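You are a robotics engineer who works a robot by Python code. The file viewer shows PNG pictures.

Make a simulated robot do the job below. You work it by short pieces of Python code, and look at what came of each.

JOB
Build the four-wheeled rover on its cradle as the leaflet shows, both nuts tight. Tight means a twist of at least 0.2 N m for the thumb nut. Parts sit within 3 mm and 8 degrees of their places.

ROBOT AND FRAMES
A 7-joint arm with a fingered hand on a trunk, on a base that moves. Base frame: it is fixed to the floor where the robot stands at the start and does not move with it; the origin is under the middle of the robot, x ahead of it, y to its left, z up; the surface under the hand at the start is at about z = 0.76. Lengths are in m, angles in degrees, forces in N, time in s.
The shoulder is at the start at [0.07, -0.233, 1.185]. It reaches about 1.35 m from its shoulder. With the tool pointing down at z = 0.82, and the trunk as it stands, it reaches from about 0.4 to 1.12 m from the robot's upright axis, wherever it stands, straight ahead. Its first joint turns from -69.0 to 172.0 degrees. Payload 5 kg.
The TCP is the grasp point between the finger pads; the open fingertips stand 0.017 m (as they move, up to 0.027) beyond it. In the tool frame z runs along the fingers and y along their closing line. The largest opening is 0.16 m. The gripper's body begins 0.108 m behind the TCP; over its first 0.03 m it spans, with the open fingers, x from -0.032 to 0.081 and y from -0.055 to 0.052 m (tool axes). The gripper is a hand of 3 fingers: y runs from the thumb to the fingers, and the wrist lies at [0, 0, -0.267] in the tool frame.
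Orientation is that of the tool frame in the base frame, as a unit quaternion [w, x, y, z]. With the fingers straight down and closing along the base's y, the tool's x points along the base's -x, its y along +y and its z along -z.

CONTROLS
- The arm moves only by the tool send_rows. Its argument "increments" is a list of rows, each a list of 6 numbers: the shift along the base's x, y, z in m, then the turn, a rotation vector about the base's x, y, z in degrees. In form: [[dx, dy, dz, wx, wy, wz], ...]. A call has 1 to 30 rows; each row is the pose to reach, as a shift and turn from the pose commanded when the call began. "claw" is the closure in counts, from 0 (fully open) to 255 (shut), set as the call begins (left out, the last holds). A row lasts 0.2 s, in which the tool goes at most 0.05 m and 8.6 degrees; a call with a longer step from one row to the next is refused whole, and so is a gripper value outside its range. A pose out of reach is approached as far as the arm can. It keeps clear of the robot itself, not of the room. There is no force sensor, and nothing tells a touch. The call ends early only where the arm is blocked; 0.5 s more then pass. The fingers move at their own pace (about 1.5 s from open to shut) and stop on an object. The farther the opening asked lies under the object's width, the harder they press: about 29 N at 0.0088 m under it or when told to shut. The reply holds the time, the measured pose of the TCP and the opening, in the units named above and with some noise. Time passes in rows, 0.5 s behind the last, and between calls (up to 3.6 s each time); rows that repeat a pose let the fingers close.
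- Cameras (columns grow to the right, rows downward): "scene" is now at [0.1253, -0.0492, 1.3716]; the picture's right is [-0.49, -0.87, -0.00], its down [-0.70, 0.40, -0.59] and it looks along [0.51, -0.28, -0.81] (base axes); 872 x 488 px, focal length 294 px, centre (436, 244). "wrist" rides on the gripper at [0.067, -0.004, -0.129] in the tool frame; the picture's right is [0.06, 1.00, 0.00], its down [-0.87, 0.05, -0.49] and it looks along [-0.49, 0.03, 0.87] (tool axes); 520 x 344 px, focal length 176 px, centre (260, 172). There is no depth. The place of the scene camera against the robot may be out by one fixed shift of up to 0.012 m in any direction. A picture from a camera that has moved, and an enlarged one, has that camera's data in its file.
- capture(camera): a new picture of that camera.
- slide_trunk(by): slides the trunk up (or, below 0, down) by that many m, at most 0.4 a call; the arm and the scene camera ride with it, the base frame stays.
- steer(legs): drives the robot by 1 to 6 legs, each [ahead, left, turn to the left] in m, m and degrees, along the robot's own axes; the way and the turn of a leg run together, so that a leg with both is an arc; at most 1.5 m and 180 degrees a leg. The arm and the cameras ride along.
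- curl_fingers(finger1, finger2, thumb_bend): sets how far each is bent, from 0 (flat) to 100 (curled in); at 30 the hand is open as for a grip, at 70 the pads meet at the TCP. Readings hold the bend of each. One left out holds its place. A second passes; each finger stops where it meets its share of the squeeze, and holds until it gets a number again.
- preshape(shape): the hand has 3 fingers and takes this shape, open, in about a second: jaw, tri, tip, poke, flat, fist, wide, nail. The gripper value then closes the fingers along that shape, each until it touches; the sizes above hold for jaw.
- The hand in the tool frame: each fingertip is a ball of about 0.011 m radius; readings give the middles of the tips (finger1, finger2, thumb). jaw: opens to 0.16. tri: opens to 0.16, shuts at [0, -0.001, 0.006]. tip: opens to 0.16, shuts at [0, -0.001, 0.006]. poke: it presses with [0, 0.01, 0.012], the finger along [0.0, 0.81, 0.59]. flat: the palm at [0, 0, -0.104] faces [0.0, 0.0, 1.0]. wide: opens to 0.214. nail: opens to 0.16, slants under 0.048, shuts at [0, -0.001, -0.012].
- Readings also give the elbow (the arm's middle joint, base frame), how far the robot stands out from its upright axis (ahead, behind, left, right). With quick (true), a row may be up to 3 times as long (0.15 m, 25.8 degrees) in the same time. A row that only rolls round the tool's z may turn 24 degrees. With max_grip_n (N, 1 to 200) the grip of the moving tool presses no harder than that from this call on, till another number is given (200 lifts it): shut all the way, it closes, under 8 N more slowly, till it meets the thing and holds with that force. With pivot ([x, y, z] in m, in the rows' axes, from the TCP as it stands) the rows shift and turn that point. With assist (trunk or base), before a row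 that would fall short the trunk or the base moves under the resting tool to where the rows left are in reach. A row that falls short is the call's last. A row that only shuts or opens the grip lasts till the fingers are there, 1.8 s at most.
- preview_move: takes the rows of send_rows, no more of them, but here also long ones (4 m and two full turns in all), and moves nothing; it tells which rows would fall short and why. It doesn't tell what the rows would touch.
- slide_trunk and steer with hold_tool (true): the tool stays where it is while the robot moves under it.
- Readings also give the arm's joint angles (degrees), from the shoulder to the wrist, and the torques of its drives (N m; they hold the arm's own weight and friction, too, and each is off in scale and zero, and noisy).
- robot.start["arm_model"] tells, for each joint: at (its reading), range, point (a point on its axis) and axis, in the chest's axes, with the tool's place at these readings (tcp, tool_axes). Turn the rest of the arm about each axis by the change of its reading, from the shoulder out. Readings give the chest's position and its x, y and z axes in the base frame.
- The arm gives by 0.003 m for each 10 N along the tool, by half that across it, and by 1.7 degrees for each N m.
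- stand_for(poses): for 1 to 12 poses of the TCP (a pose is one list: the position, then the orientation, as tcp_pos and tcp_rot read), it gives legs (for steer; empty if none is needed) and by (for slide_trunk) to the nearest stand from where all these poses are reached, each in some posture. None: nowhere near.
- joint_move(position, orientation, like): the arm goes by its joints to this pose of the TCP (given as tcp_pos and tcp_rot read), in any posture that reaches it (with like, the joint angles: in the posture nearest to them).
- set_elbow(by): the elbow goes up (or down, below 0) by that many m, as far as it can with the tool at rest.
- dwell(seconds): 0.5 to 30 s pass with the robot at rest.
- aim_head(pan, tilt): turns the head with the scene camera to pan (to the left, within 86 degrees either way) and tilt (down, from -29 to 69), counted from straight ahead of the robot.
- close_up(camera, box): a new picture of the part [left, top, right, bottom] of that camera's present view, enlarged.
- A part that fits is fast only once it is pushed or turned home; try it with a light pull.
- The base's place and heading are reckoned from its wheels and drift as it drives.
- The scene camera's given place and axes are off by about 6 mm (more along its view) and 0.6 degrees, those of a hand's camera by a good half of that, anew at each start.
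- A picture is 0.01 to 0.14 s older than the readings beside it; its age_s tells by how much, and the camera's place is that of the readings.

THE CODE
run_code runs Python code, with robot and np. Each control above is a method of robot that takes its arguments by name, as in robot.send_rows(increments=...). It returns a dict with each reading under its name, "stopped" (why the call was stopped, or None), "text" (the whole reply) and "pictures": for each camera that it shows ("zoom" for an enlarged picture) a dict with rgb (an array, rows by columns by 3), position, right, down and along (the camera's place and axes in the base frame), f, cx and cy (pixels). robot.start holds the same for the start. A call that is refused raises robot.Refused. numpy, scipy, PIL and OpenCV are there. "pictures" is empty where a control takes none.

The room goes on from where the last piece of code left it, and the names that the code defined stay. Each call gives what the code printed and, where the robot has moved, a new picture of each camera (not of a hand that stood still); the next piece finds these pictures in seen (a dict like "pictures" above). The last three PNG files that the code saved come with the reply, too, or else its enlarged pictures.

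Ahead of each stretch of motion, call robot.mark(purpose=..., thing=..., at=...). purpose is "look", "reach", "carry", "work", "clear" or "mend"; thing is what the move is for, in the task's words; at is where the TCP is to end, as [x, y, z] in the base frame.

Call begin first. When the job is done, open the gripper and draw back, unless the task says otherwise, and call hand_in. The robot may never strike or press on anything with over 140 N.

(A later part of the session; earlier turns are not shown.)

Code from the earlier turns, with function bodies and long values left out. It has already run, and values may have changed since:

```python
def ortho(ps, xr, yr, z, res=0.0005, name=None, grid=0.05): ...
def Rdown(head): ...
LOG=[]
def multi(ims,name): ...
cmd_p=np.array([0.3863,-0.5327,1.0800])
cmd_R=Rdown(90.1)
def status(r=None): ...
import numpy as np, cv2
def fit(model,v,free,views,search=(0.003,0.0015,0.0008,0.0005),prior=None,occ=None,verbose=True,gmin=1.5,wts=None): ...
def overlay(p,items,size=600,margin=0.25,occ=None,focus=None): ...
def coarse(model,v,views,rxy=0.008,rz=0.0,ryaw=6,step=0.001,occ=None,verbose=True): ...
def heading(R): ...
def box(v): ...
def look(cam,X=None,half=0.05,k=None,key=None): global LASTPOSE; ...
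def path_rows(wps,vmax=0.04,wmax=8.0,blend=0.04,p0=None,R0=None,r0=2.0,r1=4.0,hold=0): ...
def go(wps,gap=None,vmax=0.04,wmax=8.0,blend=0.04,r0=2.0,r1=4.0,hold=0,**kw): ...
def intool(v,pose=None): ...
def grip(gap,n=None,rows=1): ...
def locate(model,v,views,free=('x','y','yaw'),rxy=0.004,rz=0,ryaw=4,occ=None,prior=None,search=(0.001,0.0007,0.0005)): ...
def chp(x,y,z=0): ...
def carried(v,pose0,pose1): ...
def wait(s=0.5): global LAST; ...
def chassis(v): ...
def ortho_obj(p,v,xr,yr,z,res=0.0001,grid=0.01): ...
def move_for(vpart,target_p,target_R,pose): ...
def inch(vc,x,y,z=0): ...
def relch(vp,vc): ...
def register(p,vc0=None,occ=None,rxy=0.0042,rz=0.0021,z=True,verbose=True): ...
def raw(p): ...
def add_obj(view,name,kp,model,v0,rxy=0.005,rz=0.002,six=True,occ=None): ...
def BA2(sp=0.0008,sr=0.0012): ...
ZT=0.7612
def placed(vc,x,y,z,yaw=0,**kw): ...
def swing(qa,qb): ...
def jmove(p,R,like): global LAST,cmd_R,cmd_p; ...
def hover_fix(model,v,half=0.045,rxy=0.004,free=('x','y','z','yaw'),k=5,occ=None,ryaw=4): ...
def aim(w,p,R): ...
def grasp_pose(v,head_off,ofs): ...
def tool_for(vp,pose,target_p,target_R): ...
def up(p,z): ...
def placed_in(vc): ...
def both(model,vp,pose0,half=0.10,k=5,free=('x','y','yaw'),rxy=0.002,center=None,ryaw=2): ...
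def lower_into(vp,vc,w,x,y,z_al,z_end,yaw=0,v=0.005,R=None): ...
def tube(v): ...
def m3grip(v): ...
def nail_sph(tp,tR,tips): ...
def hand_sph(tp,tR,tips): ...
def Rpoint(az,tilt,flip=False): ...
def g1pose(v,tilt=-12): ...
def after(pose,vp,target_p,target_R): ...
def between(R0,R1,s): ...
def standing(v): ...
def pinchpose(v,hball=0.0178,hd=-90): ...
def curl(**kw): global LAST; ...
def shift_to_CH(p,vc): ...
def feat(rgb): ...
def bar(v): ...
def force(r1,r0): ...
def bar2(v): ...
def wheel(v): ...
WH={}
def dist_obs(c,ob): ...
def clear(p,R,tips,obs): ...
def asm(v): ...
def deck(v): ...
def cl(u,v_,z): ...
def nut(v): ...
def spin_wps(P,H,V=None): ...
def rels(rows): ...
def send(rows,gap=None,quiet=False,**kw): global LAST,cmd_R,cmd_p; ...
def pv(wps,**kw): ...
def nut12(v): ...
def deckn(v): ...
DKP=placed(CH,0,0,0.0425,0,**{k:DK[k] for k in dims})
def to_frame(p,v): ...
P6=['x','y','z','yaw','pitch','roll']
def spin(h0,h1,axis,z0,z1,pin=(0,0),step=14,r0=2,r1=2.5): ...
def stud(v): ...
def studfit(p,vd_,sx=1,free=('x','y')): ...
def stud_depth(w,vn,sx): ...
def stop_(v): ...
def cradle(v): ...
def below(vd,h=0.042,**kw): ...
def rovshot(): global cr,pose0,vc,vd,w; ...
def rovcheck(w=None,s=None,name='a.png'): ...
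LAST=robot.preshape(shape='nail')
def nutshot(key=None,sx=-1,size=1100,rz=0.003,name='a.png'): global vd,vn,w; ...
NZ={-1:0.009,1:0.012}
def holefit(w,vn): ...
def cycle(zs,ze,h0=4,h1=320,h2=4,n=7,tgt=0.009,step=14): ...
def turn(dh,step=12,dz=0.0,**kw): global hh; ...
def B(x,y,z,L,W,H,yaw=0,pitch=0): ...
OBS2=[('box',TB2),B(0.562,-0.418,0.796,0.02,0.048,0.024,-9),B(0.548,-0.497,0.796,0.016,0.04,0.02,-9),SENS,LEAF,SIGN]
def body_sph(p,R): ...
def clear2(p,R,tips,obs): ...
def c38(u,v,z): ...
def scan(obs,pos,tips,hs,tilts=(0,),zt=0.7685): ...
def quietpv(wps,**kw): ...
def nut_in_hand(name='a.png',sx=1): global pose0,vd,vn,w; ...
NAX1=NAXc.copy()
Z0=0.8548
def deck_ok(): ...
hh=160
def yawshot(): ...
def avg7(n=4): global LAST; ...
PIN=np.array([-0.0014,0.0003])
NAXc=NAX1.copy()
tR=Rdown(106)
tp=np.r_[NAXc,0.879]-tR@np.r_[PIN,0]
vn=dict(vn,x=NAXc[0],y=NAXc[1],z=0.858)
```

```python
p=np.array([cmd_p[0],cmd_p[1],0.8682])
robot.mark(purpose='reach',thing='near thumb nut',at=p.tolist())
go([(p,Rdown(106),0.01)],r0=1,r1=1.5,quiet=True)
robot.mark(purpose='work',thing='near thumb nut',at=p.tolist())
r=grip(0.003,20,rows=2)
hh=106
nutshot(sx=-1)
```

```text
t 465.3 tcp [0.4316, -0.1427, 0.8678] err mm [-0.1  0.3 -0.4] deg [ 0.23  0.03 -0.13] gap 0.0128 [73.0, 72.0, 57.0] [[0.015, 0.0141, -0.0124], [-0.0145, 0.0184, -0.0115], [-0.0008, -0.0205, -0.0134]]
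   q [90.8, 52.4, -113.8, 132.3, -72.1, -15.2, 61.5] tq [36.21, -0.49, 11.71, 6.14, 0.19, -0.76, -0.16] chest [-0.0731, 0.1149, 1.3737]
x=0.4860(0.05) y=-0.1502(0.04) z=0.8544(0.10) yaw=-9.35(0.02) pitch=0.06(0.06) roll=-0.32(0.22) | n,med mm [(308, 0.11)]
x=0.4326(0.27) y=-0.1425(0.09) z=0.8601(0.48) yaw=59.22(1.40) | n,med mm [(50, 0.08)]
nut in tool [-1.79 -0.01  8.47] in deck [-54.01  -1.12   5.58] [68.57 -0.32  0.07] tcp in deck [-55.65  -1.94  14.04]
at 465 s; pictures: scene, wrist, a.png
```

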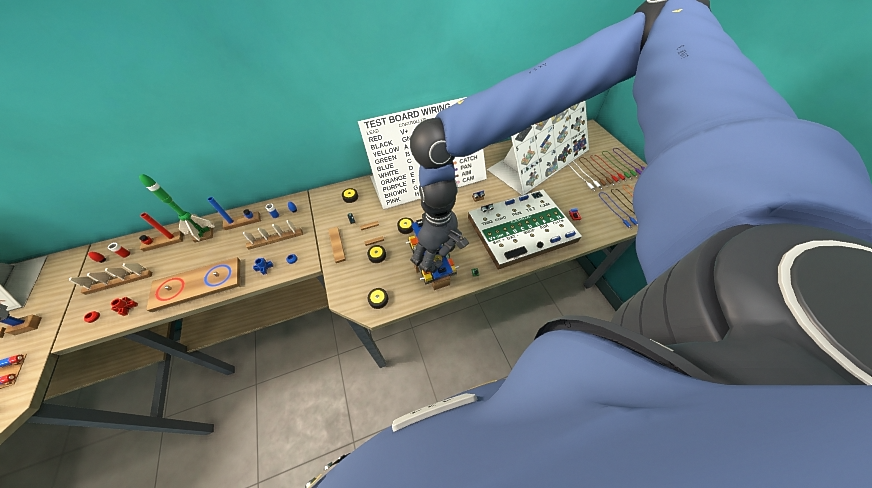

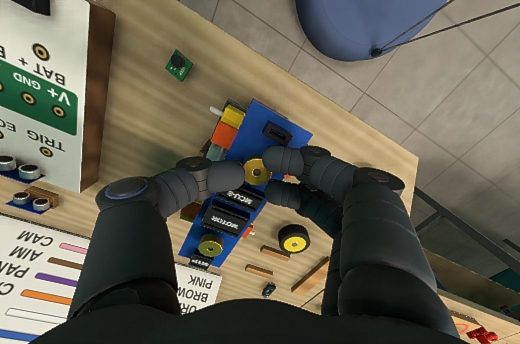

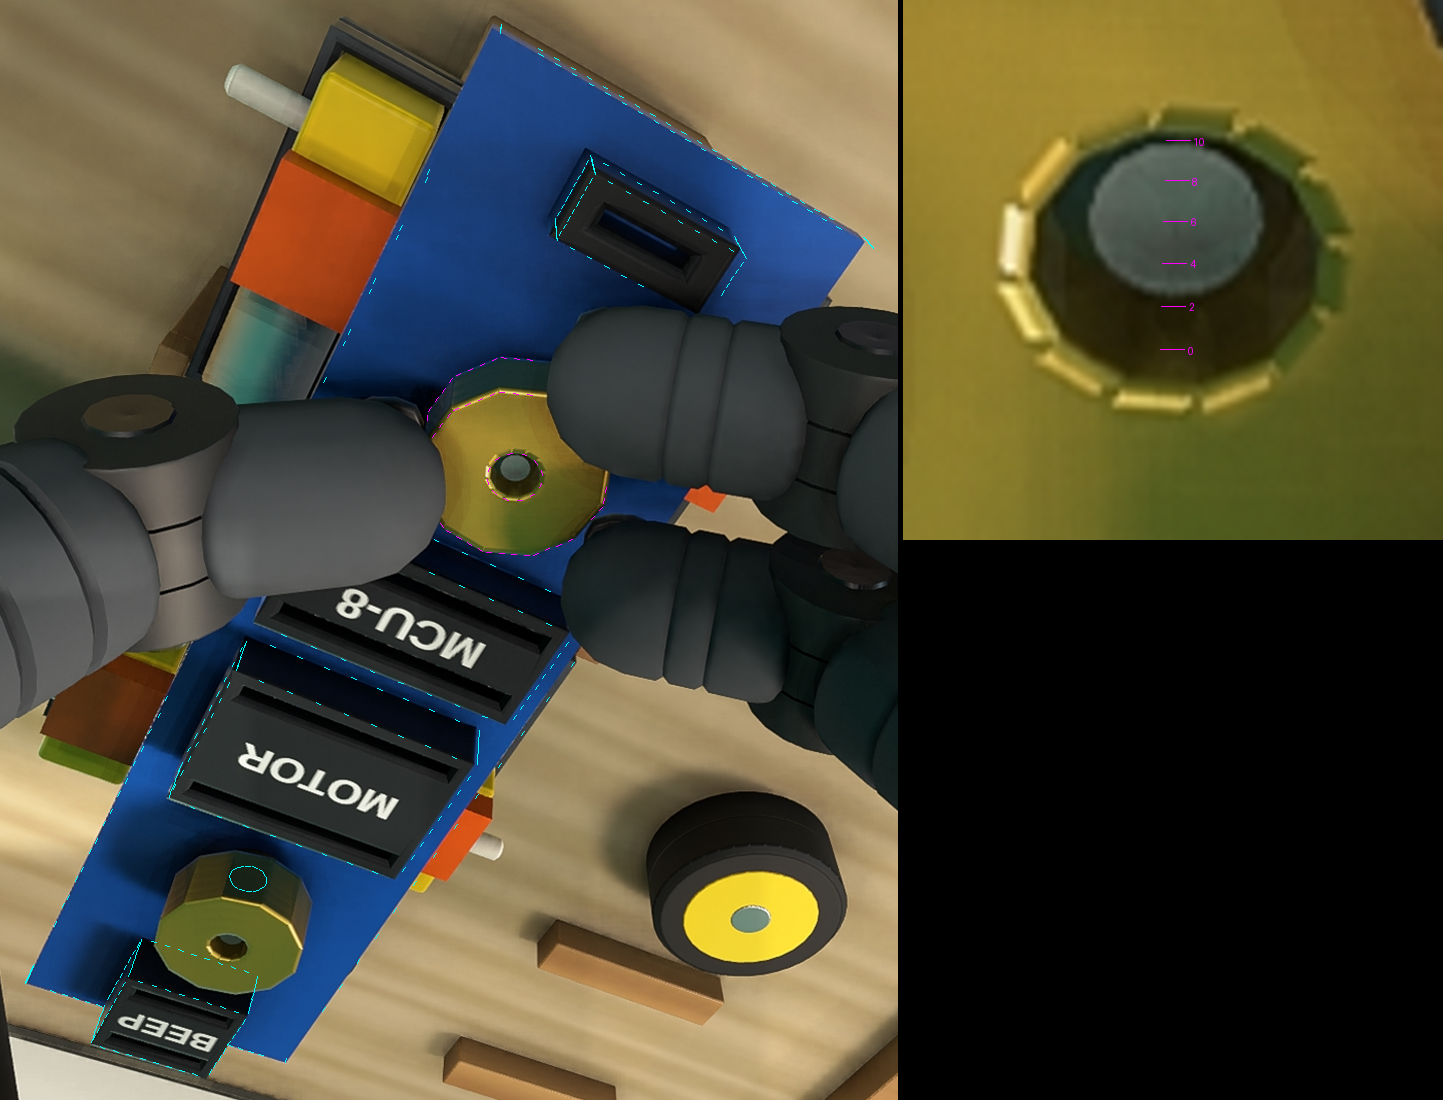

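```python
NAXc=np.array([0.4329,-0.1425]); PIN=np.array([-0.0015,0.0001])
print(cmd_p, np.array([*NAXc,0])-Rdown(106)@np.array([*PIN,0]))
turn(18,step=9)
avg7(2)
nutshot(sx=-1); print(deck_ok())
```

```text
[ 0.4317 -0.143   0.8682] [ 0.4315 -0.143   0.    ]
heading 88 tq [36.63, 0.44, 13.25, 4.87, 1.01, -1.18, 0.15] gap 0.0103 err [ 0.11 -0.12  0.74] [-1.5  0.2 -0.3]
q7 [0.15 0.07 0.14] twist 0.267 mean [36.94 -0.18 12.97  4.93  0.89 -1.06  0.12]
x=0.4860(0.04) y=-0.1497(0.03) z=0.8538(0.08) yaw=-8.98(0.02) pitch=-0.17(0.06) roll=-0.01(0.19) | n,med mm [(350, 0.08)]
x=0.4327(0.36) y=-0.1416(0.09) z=0.8594(0.58) yaw=57.11(1.86) | n,med mm [(37, 0.06)]
nut in tool [-3.11  0.22  8.77] in deck [-53.94  -0.31   5.72] [66.08  0.06  0.16] tcp in deck [-56.98  -0.98  14.49]
True
at 468 s; pictures: scene, wrist, a.png
```

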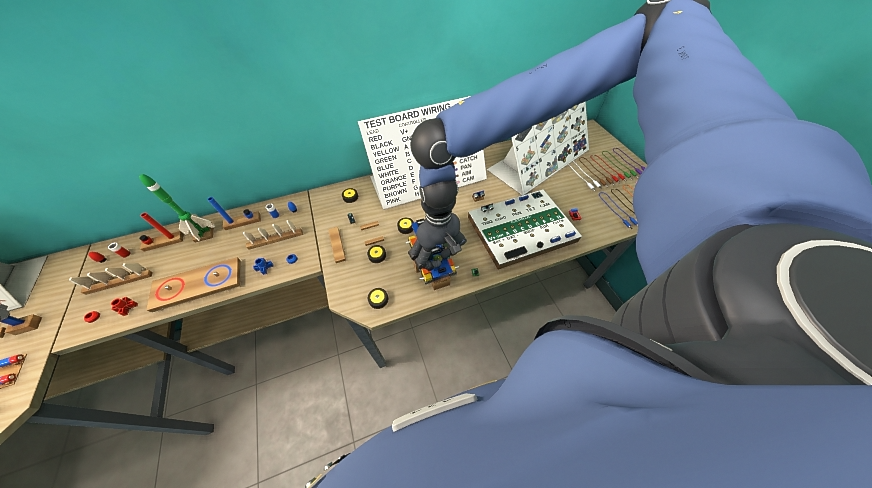

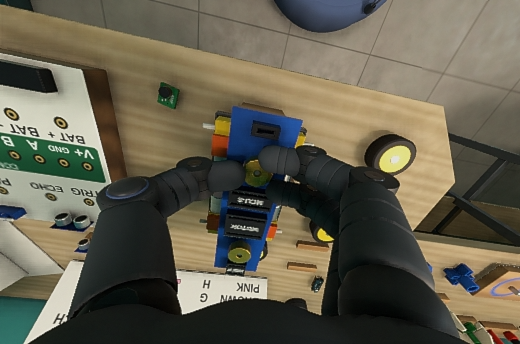

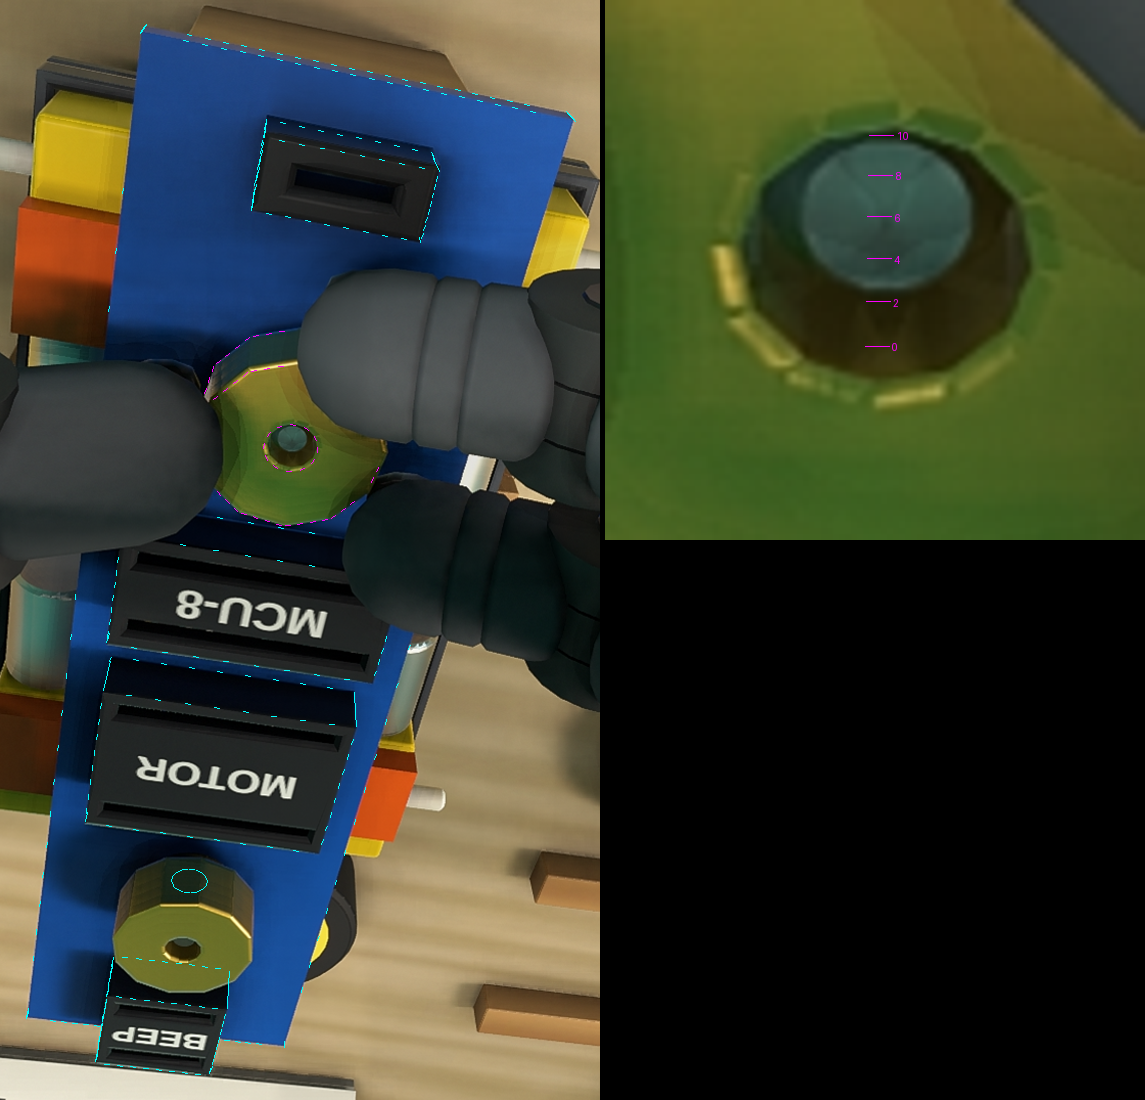

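```python
turn(8,step=6)
avg7(2)
nutshot(sx=-1); print(deck_ok())
```

```text
heading 80 tq [38.4, 1.68, 12.62, 4.19, 0.63, -1.35, -0.01] gap 0.0104 err [-0.1   0.12  0.24] [-1.2 -0.2 -0.7]
q7 [-0.01 -0.03 -0.03] twist 0.124 mean [38.77  1.25 12.95  3.96  0.22 -1.48 -0.02]
x=0.4868(0.04) y=-0.1482(0.04) z=0.8540(0.09) yaw=-8.95(0.02) pitch=-0.07(0.06) roll=-0.16(0.20) | n,med mm [(312, 0.08)]
x=0.4328(0.38) y=-0.1398(0.15) z=0.8607(0.66) yaw=57.44(1.54) | n,med mm [(32, 0.04)]
nut in tool [-2.69  0.79  7.19] in deck [-54.63  -0.11   6.76] [66.4  -0.12  0.13] tcp in deck [-57.29  -0.88  13.96]
True
at 470 s; pictures: scene, wrist, a.png
```

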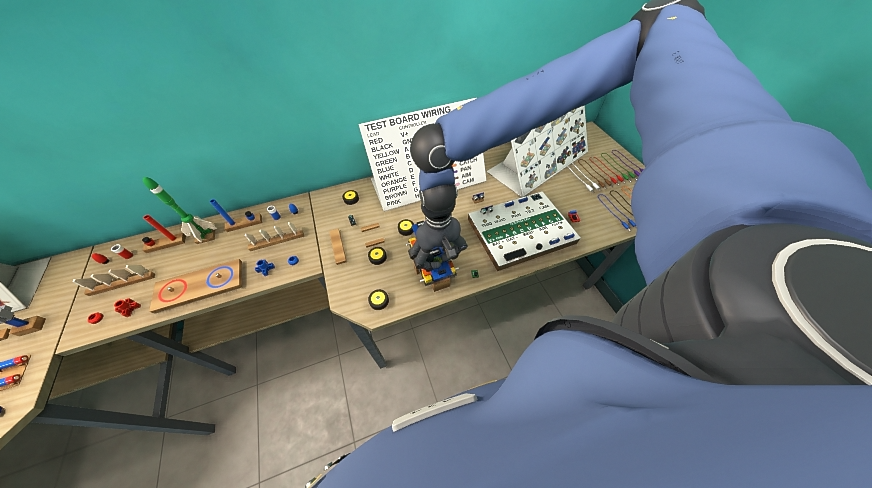

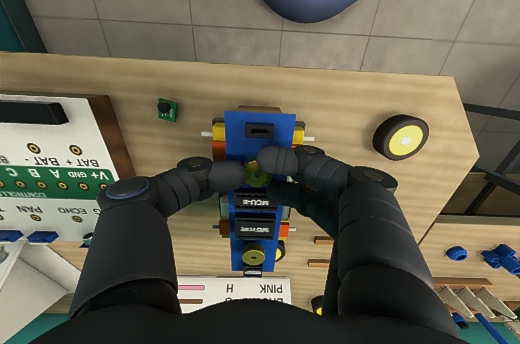

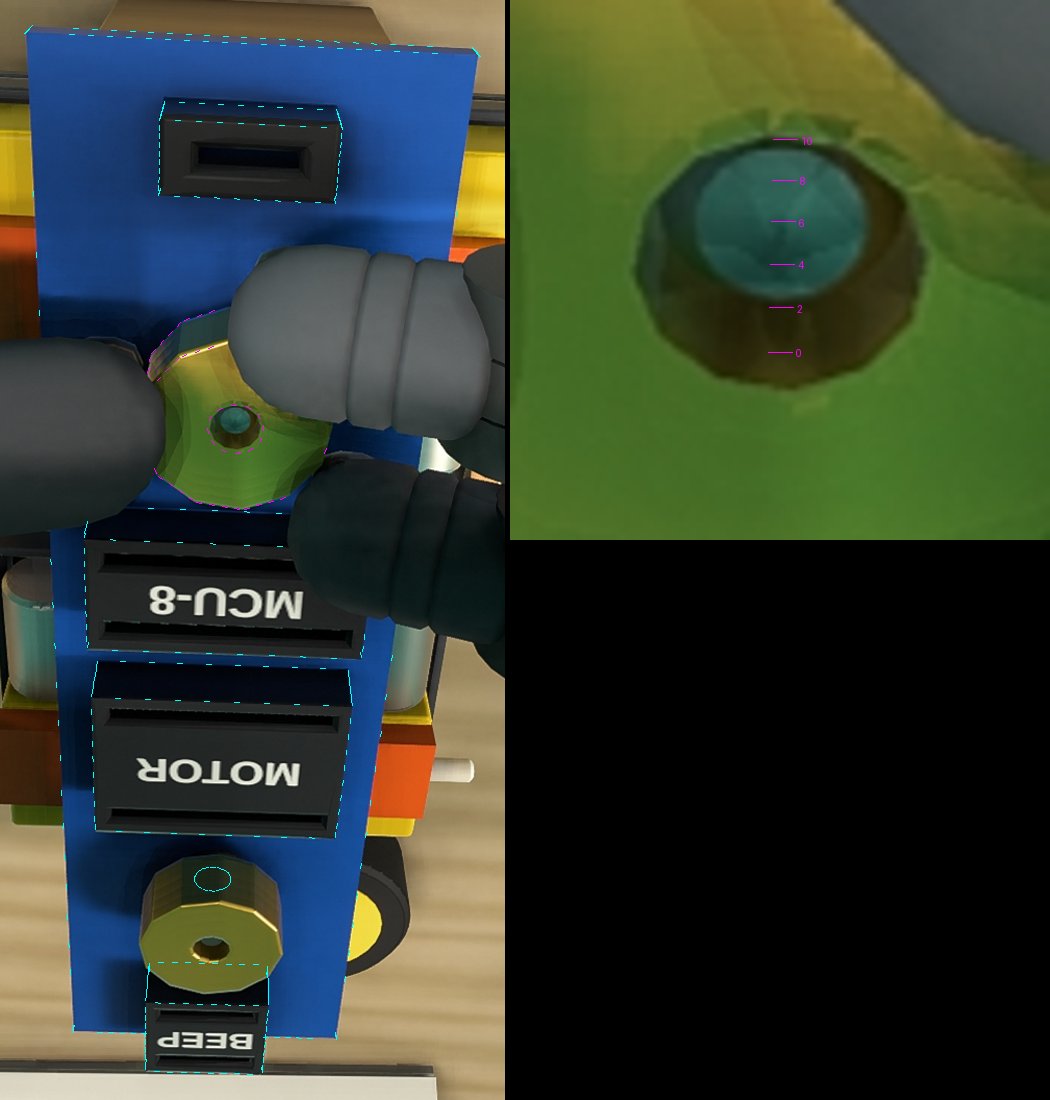

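```python
turn(16,step=8,gap=0.001,max_grip_n=24)
avg7(2)
nutshot(sx=-1); print(deck_ok())
```

```text
heading 64 tq [38.77, 1.8, 13.8, 3.89, 0.43, -2.09, 0.15] gap 0.0079 err [-0.09  0.14  0.71] [-2.3  0.3 -1.3]
q7 [0.15 0.14 0.23] twist 0.32 mean [39.11  1.61 13.49  3.45  0.39 -2.02  0.17]
x=0.4862(0.05) y=-0.1493(0.05) z=0.8538(0.10) yaw=-9.13(0.03) pitch=0.11(0.06) roll=-0.08(0.21) | n,med mm [(288, 0.08)]
x=0.4329(0.43) y=-0.1410(0.28) z=0.8595(0.80) yaw=51.15(1.92) | n,med mm [(28, 0.04)]
nut in tool [-3.25  1.02  8.46] in deck [-53.92  -0.26   5.57] [60.28 -0.13 -0.06] tcp in deck [-57.32  -0.32  14.04]
True
at 472 s; pictures: scene, wrist, a.png
```

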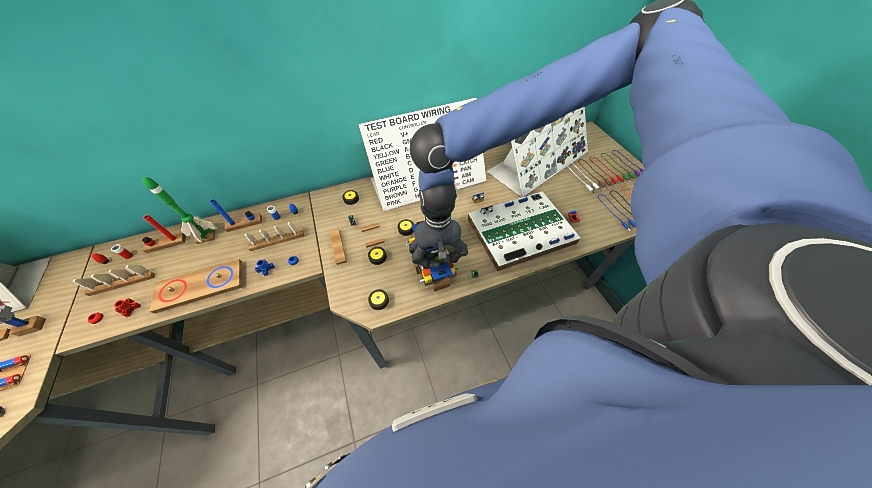

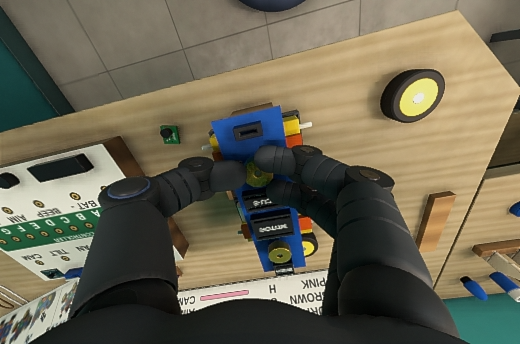

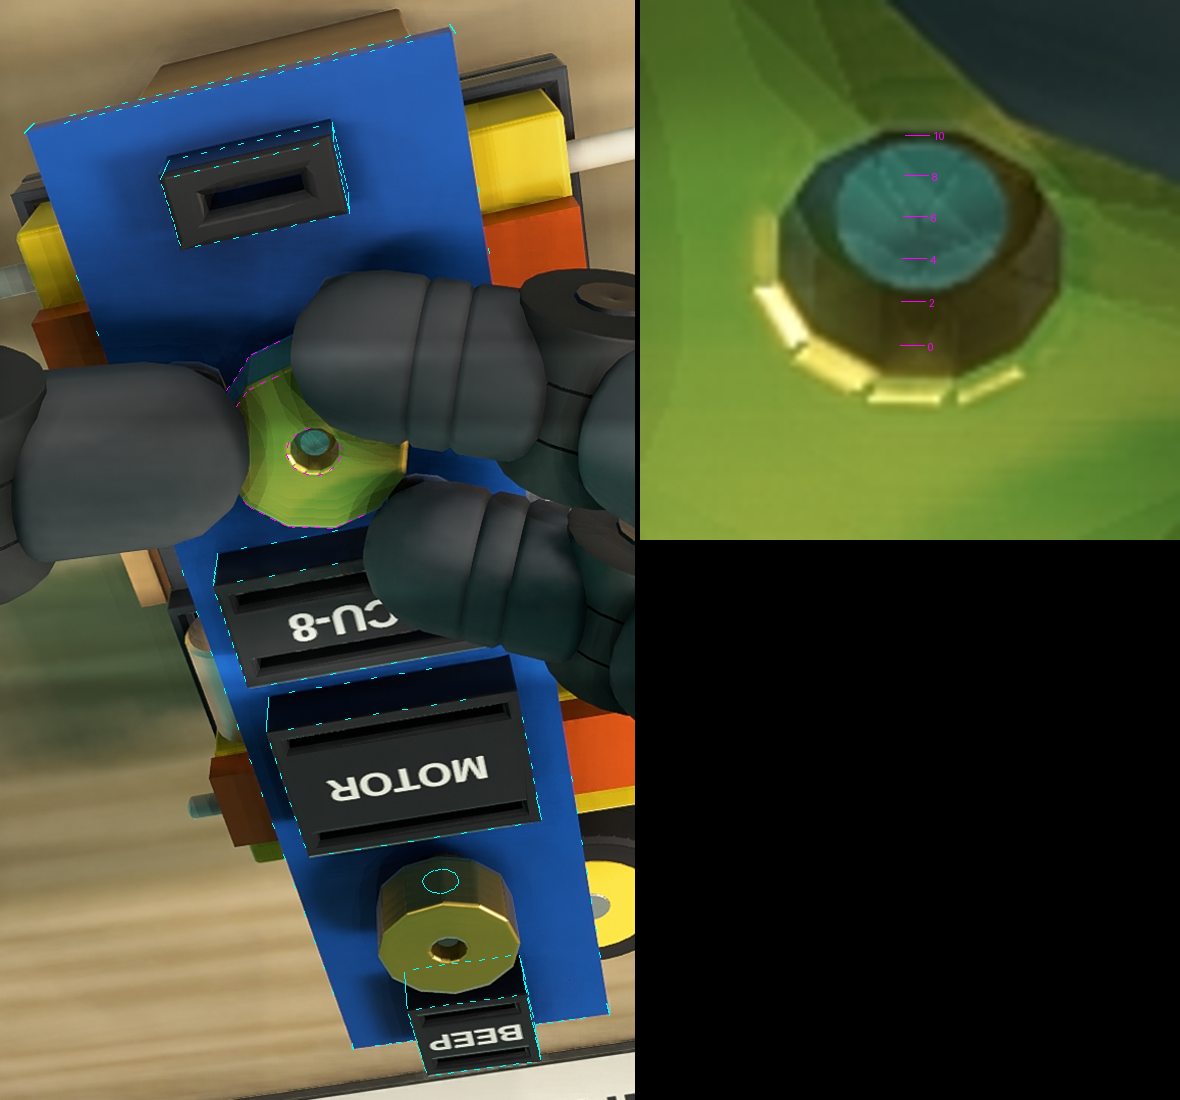

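```python
G=[(r['finger_gap'],r['fingertips'][0][2],r['fingertips'][1][2],r['fingertips'][2][2],r['fingertips'][0][1],r['fingertips'][2][1]) for r in LOG if r.get('shape')=='jaw' and 0.045<r['finger_gap']<0.11]
print(np.array(sorted(G))[::max(1,len(G)//14)])
HB=0.0175   # height of the pinch line over the wheel's hole face
def wheel_tool(c,a,head_x,tilt,hb=HB,zb=0.006,yo=0.0):
    """tool pose for a wheel whose hole face centre is c and whose axis (cap->hole) is a; head_x = direction of tool x (made square to a)"""
    a=np.array(a,float); a/=np.linalg.norm(a); u=np.array(head_x,float); u-=a*(u@a); u/=np.linalg.norm(u); t=np.radians(tilt)
    z=a*np.cos(t)-u*np.sin(t); x=u*np.cos(t)+a*np.sin(t); R=np.stack([x,np.cross(z,x),z],1)
    return np.array(c)-a*hb-z*zb-R[:,1]*yo,R
def udir(az): return np.array([np.cos(np.radians(az)),np.sin(np.radians(az)),0])
def pickpose(k,head,tilt=15,**kw): return wheel_tool([WH[k]['x'],WH[k]['y'],ZT],[0,0,-1],udir(head+90),tilt,**kw)
def mountpose(sx,sy,out=0.0,tilt=15,**kw):
    a=chp(0,-sy,0)-chp(0,0,0); a[2]=0
    return wheel_tool(chp(sx*0.068,sy*(0.051+out),0.004),a,[0,0,1],tilt,**kw)
tips57=[[0.015,0.036,0.006],[-0.015,0.036,0.006],[0,-0.038,0.005]]
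for t in (10,12,15,18):
    for sx in (-1,1):
        print(t,sx,[clear2(*mountpose(sx,-1,o,t),tips57,OBS2) for o in (0,0.04)])
```

```text
[[ 0.0495  0.007   0.0069  0.005   0.0353 -0.037 ]
 [ 0.0511  0.0056  0.006   0.0054  0.0361 -0.0374]
 [ 0.0516  0.0056  0.006   0.0044  0.0361 -0.0371]
 [ 0.053   0.0061  0.0054  0.0037  0.0404 -0.0364]
 [ 0.0537  0.006   0.0062  0.0054  0.0374 -0.0383]
 [ 0.0543  0.0051  0.0069  0.0054  0.0381 -0.0378]
 [ 0.0545  0.0062  0.0065  0.005   0.0384 -0.0403]
 [ 0.0547  0.0065  0.0055  0.0044  0.0346 -0.0429]
 [ 0.055   0.0061  0.0061  0.0048  0.0404 -0.0395]
 [ 0.0568  0.0063  0.0057  0.0044  0.0395 -0.0405]
 [ 0.0666  0.0074  0.0068  0.0047  0.0439 -0.0449]
 [ 0.069   0.0066  0.0059  0.0053  0.0455 -0.0475]
 [ 0.0696  0.0066  0.0059  0.0051  0.0455 -0.0462]
 [ 0.0701  0.0071  0.0065  0.0062  0.0461 -0.047 ]
 [ 0.0718  0.007   0.0067  0.0045  0.0472 -0.0479]
 [ 0.0735  0.0068  0.007   0.0057  0.0485 -0.0485]
 [ 0.0736  0.0062  0.006   0.005   0.0469 -0.0486]
 [ 0.0778  0.0061  0.0058  0.0052  0.0498 -0.0506]]
10 -1 [[6, 121, 141, 209, 227, 279], [-1, 110, 127, 195, 217, 280]]
10 1 [[6, -6, 18, 82, 112, 147], [-1, -14, 13, 70, 97, 148]]
12 -1 [[11, 122, 142, 209, 231, 279], [2, 110, 129, 196, 222, 281]]
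12 1 [[10, -2, 24, 85, 116, 147], [1, -12, 18, 71, 102, 149]]
15 -1 [[16, 124, 145, 210, 238, 280], [5, 110, 131, 196, 228, 281]]
15 1 [[16, 5, 34, 89, 123, 149], [5, -6, 26, 72, 108, 150]]
18 -1 [[22, 126, 149, 210, 245, 281], [8, 110, 134, 196, 235, 282]]
18 1 [[21, 13, 45, 93, 129, 150], [8, 0, 34, 74, 115, 151]]
at 472 s; pictures: none, as the robot has not moved
```

```python
def mountpose(sx,sy,out=0.0,tilt=15,roll=0,dz=0.0,**kw):
    a=chp(0,-sy,0)-chp(0,0,0); a[2]=0; ex=chp(1,0,0)-chp(0,0,0); ex[2]=0
    u=np.array([0,0,1.])*np.cos(np.radians(roll))+ex*np.sin(np.radians(roll))
    return wheel_tool(chp(sx*0.068,sy*(0.051+out),0.004+dz),a,u,tilt,**kw)
tips70=[[0.015,0.046,0.006],[-0.015,0.046,0.006],[0,-0.047,0.005]]
for t in (15,17,19):
    for ro in (10,0,-10,-20,-30):
        print(t,ro,[clear2(*mountpose(1,-1,o,t,ro),tips70,OBS2[:3]) for o in (0,0.015)])
w=look('wrist',np.array([[0.45,-0.34,0.8],[0.58,-0.45,0.81]]),0.06,k=5)
s=look('scene',np.array([[0.36,-0.34,0.8],[0.6,-0.6,0.81]]),0.06,k=6)
multi([overlay(w,[(box,o[1]) for o in OBS2[:3]],size=800),overlay(s,[(box,o[1]) for o in OBS2[:3]],size=800)],'a.png')
```

```text
15 10 [[8, -2, 28], [3, -6, 27]]
15 0 [[16, 5, 34], [12, 0, 32]]
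15 -10 [[13, 12, 40], [13, 6, 37]]
15 -20 [[8, 17, 45], [8, 12, 42]]
15 -30 [[2, 22, 50], [-1, 18, 46]]
17 10 [[12, 3, 34], [7, -2, 32]]
17 0 [[19, 10, 41], [15, 4, 38]]
17 -10 [[18, 16, 47], [18, 11, 43]]
17 -20 [[13, 22, 53], [12, 17, 48]]
17 -30 [[6, 27, 57], [2, 23, 53]]
19 10 [[16, 8, 42], [9, 2, 38]]
19 0 [[23, 15, 48], [18, 9, 44]]
19 -10 [[23, 21, 54], [23, 15, 50]]
19 -20 [[17, 26, 60], [15, 22, 55]]
19 -30 [[10, 32, 65], [5, 27, 59]]
at 472 s; pictures: a.png
```

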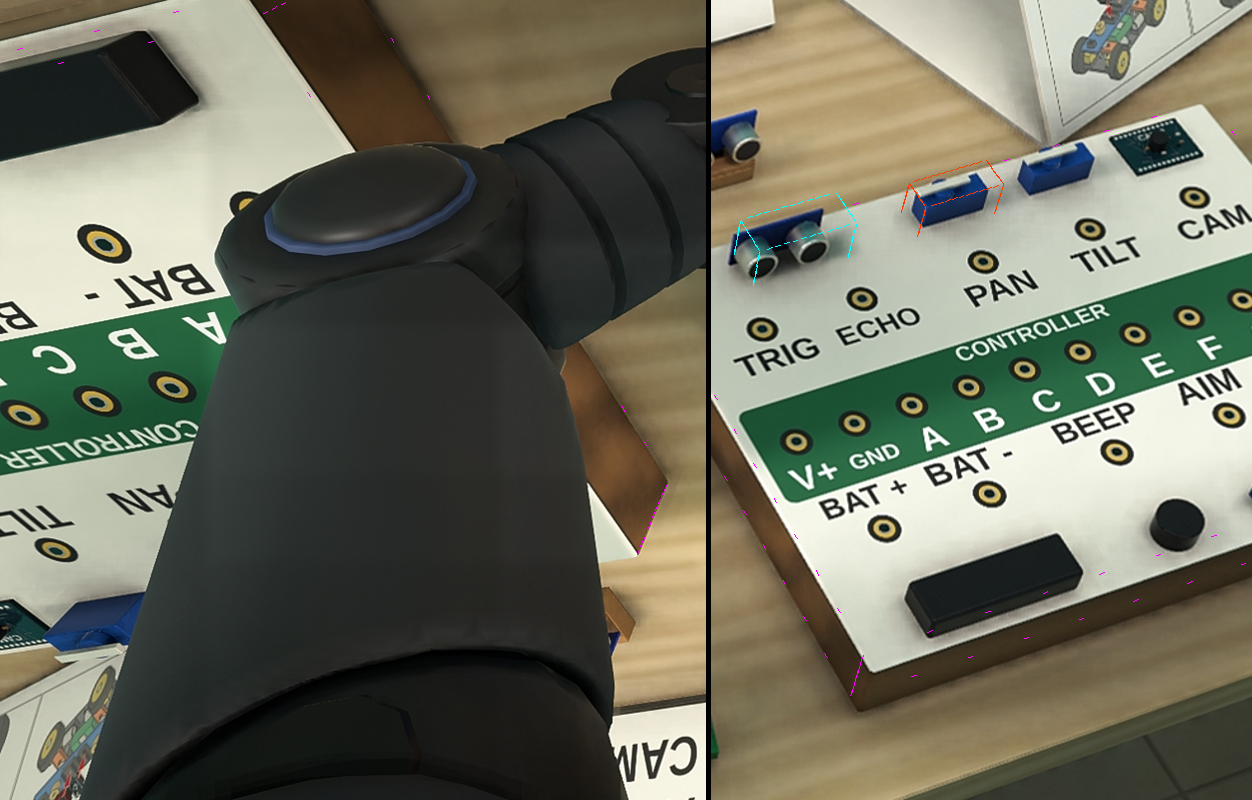

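```python
v=dict(x=0.375,y=-0.395,z=0.796,L=0.02,W=0.06,H=0.012,yaw=-9,pitch=0,roll=0)
im=ortho([s],(0.33,0.60),(-0.62,-0.32),0.796,res=0.0003,name='b.png',grid=0.02)
v=coarse(box,v,[s],rxy=0.02,ryaw=0,step=0.002)
v=fit(box,v,['x','y','L','W','H'],[s,w])
multi([overlay(w,[(box,v)],size=700),overlay(s,[(box,v)],size=700)],'a.png')
```

```text
coarse [-4. 18.  0.] 0 4.47
x=0.3710(0.08) y=-0.3784(0.25) L=0.0216(0.12) W=0.0583(0.46) H=0.0118(0.19) | n,med mm [(67, 0.29), (48, 0.09)]
at 472 s; pictures: b.png, a.png
```

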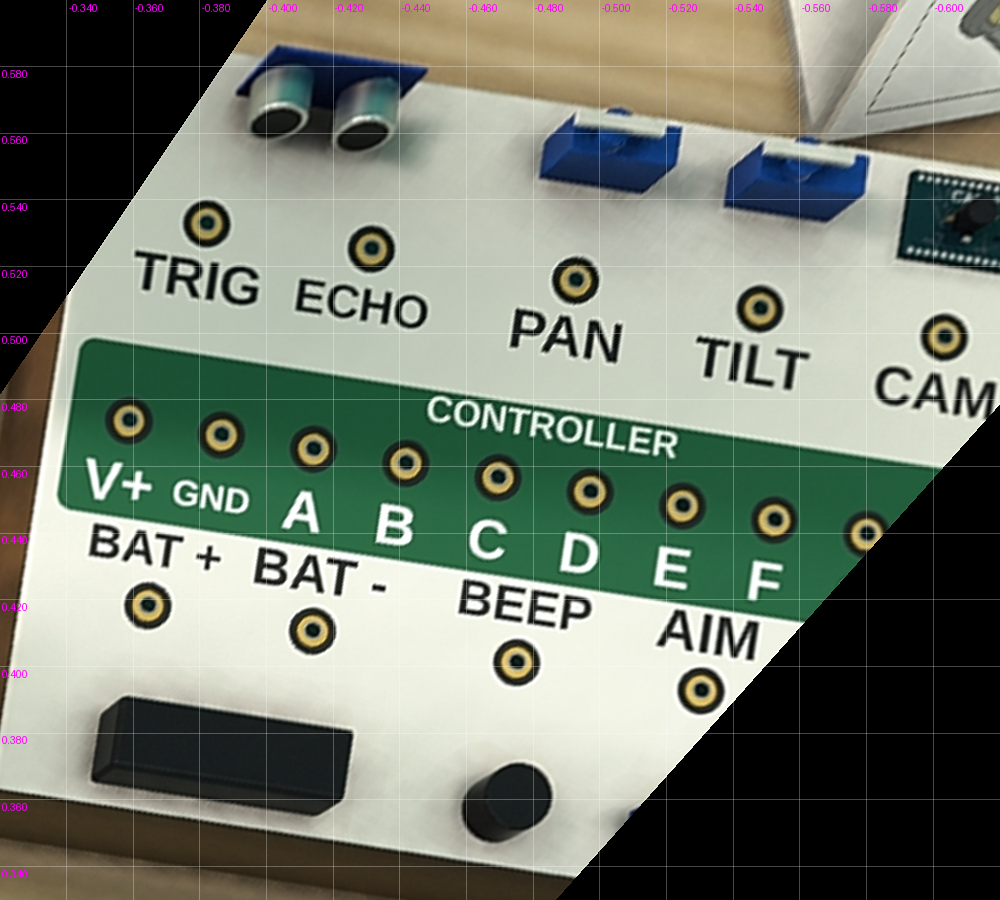

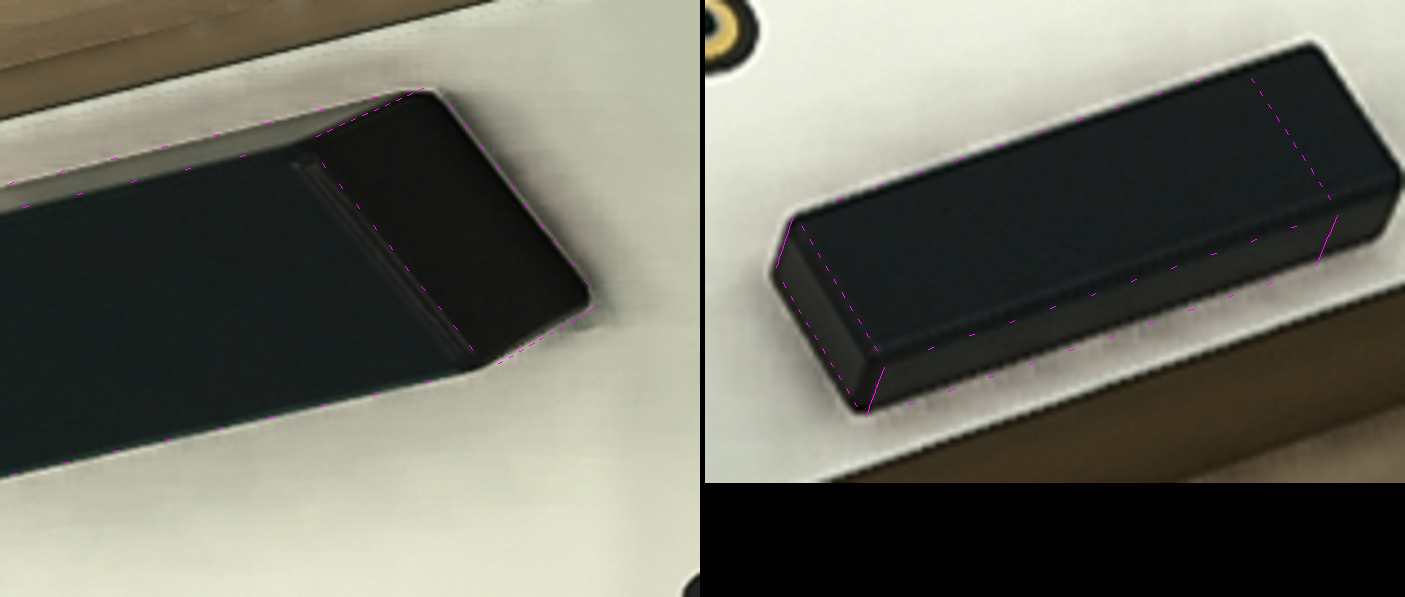

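```python
OBS3=OBS2[:3]+[B(0.371,-0.383,0.796,0.022,0.069,0.012,-9,0),B(0.356,-0.469,0.796,0.018,0.018,0.012,-9,0),B(0.39,-0.255,0.761,0.03,0.03,0.02,0,0)]
for t in (15,17,19):
    for ro in (10,0,-10):
        print(t,ro,[clear2(*mountpose(-1,-1,o,t,ro),tips70,OBS3) for o in (0,0.015)])
def prev(wps):
    """preview with coarse waypoints"""
    rows=path_rows(wps,blend=0.001); st=max(1,int(np.ceil(len(rows)/29))); rows=rows[::-1][::st][::-1]
    r=robot.preview_move(increments=rels(rows)); return r
for hd in (20,60,100,140,170):
    pp,Rp=pickpose('a',hd,16); pm,Rm=mountpose(-1,-1,0.015,16,0)
    wps=[(up(cmd_p,0.92),cmd_R),(up(pp,0.90),Rp),(pp,Rp),(up(pp,0.92),Rp),(up(pm,0.93),Rm),(pm,Rm)]
    r=prev(wps); print(hd,r['text'][:500]); 
print(r.keys())
```

```text
15 10 [[9, 116, 137, 7, 32, 37], [3, 116, 131, 6, 28, 32]]
15 0 [[16, 124, 145, 7, 33, 35], [12, 117, 139, 6, 29, 32]]
15 -10 [[16, 127, 153, 5, 32, 28], [16, 119, 147, 4, 28, 25]]
17 10 [[12, 116, 138, 12, 41, 37], [7, 116, 132, 11, 37, 32]]
17 0 [[20, 124, 147, 12, 41, 36], [15, 117, 141, 11, 37, 33]]
17 -10 [[21, 127, 156, 9, 40, 29], [21, 120, 150, 8, 36, 26]]
19 10 [[16, 117, 141, 17, 49, 37], [10, 116, 134, 15, 45, 32]]
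19 0 [[24, 125, 150, 17, 49, 37], [18, 117, 144, 16, 45, 33]]
19 -10 [[25, 128, 159, 14, 48, 30], [25, 120, 153, 13, 44, 26]]
20 would fall short: row 5, 6, 7, 8 (row 5: joint 5, 7 at its end (1 is at the shoulder); short by 0.027 m and 5.0 degrees; another posture of the arm reaches the last pose; with assist the robot looks for a place from which the rows are in reach)
fingertips at the last pose, as now bent (base frame): [[0.411, -0.235, 0.835], [0.42, -0.244, 0.806], [0.383, -0.236, 0.821]]
60 every row is in reach
fingertips at the last pose, as now bent (base frame): [[0.411, -0.235, 0.835], [0.42, -0.244, 0.806], [0.383, -0.236, 0.821]]
100 every row is in reach
fingertips at the last pose, as now bent (base frame): [[0.411, -0.235, 0.835], [0.42, -0.244, 0.806], [0.383, -0.236, 0.821]]
140 every row is in reach
fingertips at the last pose, as now bent (base frame): [[0.411, -0.235, 0.835], [0.42, -0.244, 0.806], [0.383, -0.236, 0.821]]
170 every row is in reach
fingertips at the last pose, as now bent (base frame): [[0.411, -0.235, 0.835], [0.42, -0.244, 0.806], [0.383, -0.236, 0.821]]
dict_keys(['stopped', 'text', 'every row is in reach', 'fingertips at the last pose, as now bent (base frame)', 'pictures'])
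at 472 s; pictures: scene, wrist
```

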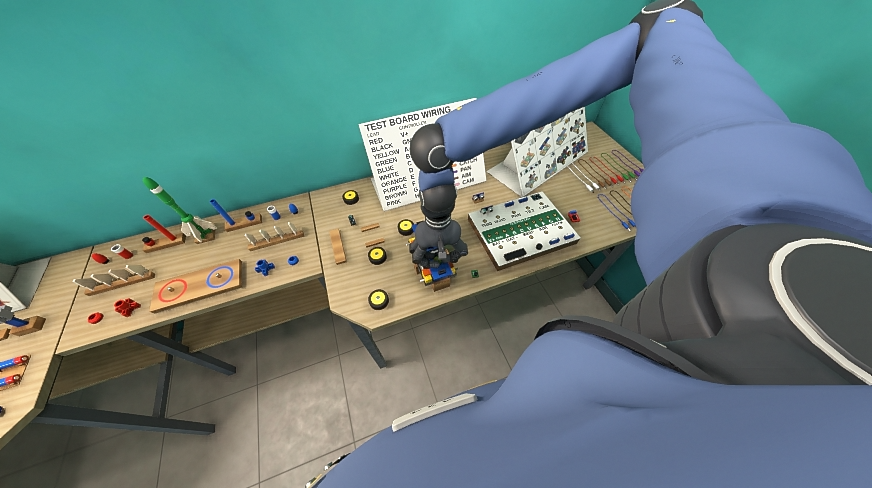

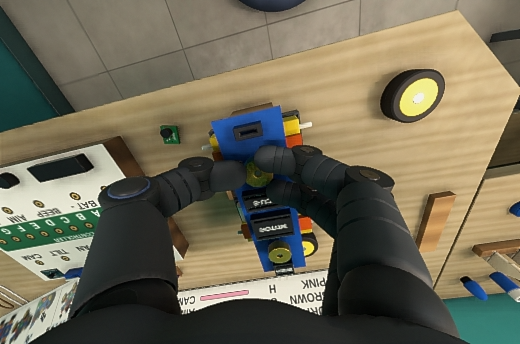

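```python
G=[(r['finger_gap'],*r['fingertips'][0],*r['fingertips'][2],*r['bend']) for r in LOG if r.get('shape')=='nail' and 0.035<r['finger_gap']]
np.set_printoptions(linewidth=200,suppress=True)
print(np.array(sorted(G)))
w=look('wrist',np.array([[WH['a']['x'],WH['a']['y'],0.77]]),0.05,k=6)
s=look('scene',np.array([[WH['a']['x'],WH['a']['y'],0.77]]),0.05,k=6)
v1=fit(wheel,WH['a'],['x','y'],[w]); v2=fit(wheel,WH['a'],['x','y'],[s])
multi([overlay(w,[(wheel,v1)],size=600),overlay(s,[(wheel,v2)],size=600)],'a.png')
```

```text
[[ 0.0354  0.0152  0.0267 -0.0114  0.0001 -0.0291 -0.0129 66.     65.     52.    ]
 [ 0.0371  0.0152  0.0279 -0.0123  0.     -0.0303 -0.0125 66.     66.     51.    ]
 [ 0.0426  0.0149  0.0318 -0.0118  0.0002 -0.0346 -0.013  63.     64.     50.    ]
 [ 0.0504  0.015   0.0333 -0.0115  0.     -0.0347 -0.0098 63.     63.     42.    ]
 [ 0.1579  0.0148  0.0885  0.0068  0.0001 -0.0907  0.0059 31.     31.     32.    ]
 [ 0.159   0.0162  0.0895  0.0066 -0.0004 -0.0894  0.0062 31.     31.     32.    ]
 [ 0.1598  0.0147  0.0904  0.006   0.0005 -0.0884  0.0052 30.     31.     31.    ]]
x=0.4553(0.05) y=0.0446(0.06) | n,med mm [(93, 0.09)]
x=0.4547(0.09) y=0.0464(0.06) | n,med mm [(110, 0.12)]
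at 472 s; pictures: a.png
```

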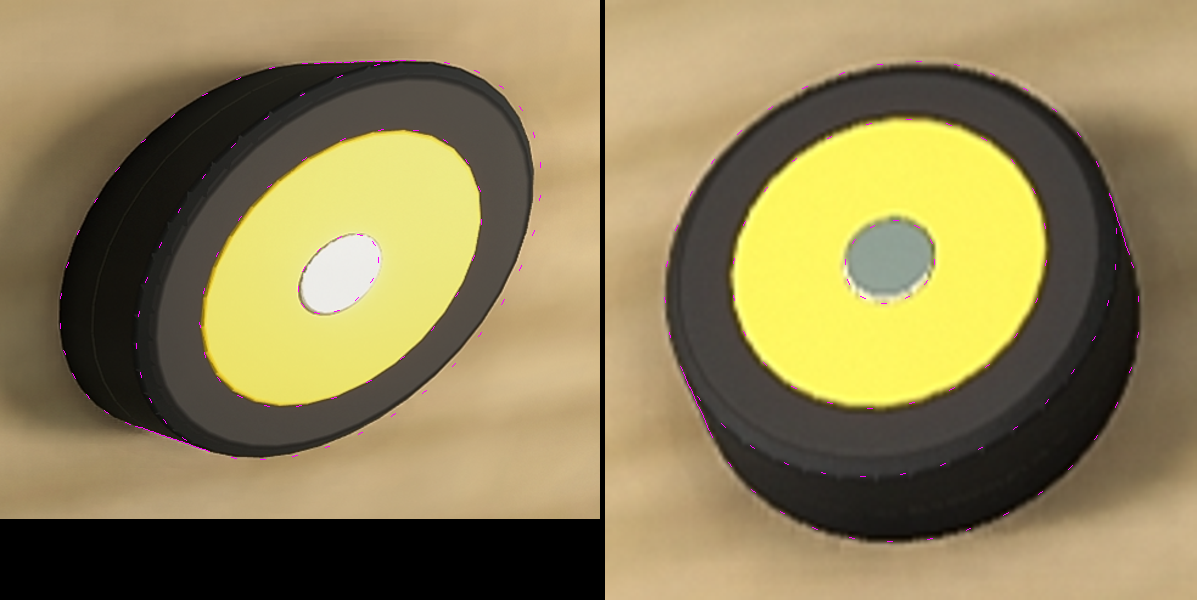

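```python
p1=np.array([0.4365,-0.11,0.925])
robot.mark(purpose='clear',thing='near thumb nut',at=p1.tolist())
r=grip(0.030,rows=1)
print('q7 after release',r['joint torques'][6])
go([(up(cmd_p,0.895),cmd_R,0.02),(p1,cmd_R)],blend=0.02,r0=1.5,r1=2)
LAST=robot.preshape(shape='jaw'); LOG.append(LAST); status()
w=look('wrist',np.array([chp(-0.09,0,0.03),chp(0.09,0,0.03)]),0.06,k=5,key='w_nuts')
vd=coarse(deck,DKP,[w],rxy=0.0035,rz=0.0035,ryaw=0,step=0.0007,verbose=False)
vd=fit(deck,vd,P6,[w],search=(0.001,0.0007,0.0005),prior=dict(roll=0.5,pitch=0.5))
multi([overlay(w,[(deck,vd)],size=1100,margin=0.2)],'a.png')
```

```text
t 473.0 tcp [0.4319, -0.1423, 0.8676] err mm [ 0.4 -0.4 -0.6] deg [-0.09  0.14  0.23] gap 0.031 [67.0, 67.0, 53.0] [[0.0153, 0.0271, -0.011], [-0.0149, 0.0253, -0.0102], [-0.0001, -0.027, -0.013]]
   q [88.5, 52.2, -112.3, 131.6, -72.9, -16.2, 103.0] tq [36.06, 0.99, 11.56, 7.1, -0.02, -0.2, -0.17] chest [-0.0737, 0.1134, 1.3846]
q7 after release -0.17
t 474.5 tcp [0.4374, -0.1103, 0.9242] err mm [ 0.9 -0.3 -0.8] deg [-0.11  0.03  0.23] gap 0.0304 [68.0, 67.0, 53.0] [[0.0147, 0.0258, -0.0123], [-0.0149, 0.0253, -0.0102], [-0.0001, -0.027, -0.013]]
   q [96.9, 48.0, -114.1, 134.6, -73.4, -10.0, 110.0] tq [38.7, -1.97, 11.83, 5.84, 0.1, -0.28, -0.1] chest [-0.0743, 0.1143, 1.383]
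t 475.4 tcp [0.4376, -0.1105, 0.9244] err mm [ 1.1 -0.5 -0.6] deg [-0.09  0.14  0.23] gap 0.16 [30.0, 31.0, 31.0] [[0.0156, 0.0899, 0.0064], [-0.0148, 0.0891, 0.0068], [-0.0002, -0.0901, 0.0064]]
   q [96.9, 48.0, -114.0, 134.6, -73.4, -9.9, 110.0] tq [37.24, -1.77, 11.39, 5.63, 0.11, -0.27, -0.15] chest [-0.0742, 0.1139, 1.3831]
x=0.4854(0.05) y=-0.1504(0.05) z=0.8537(0.12) yaw=-9.07(0.03) pitch=-0.04(0.07) roll=-0.20(0.20) | n,med mm [(409, 0.09)]
at 475 s; pictures: scene, wrist, a.png
```

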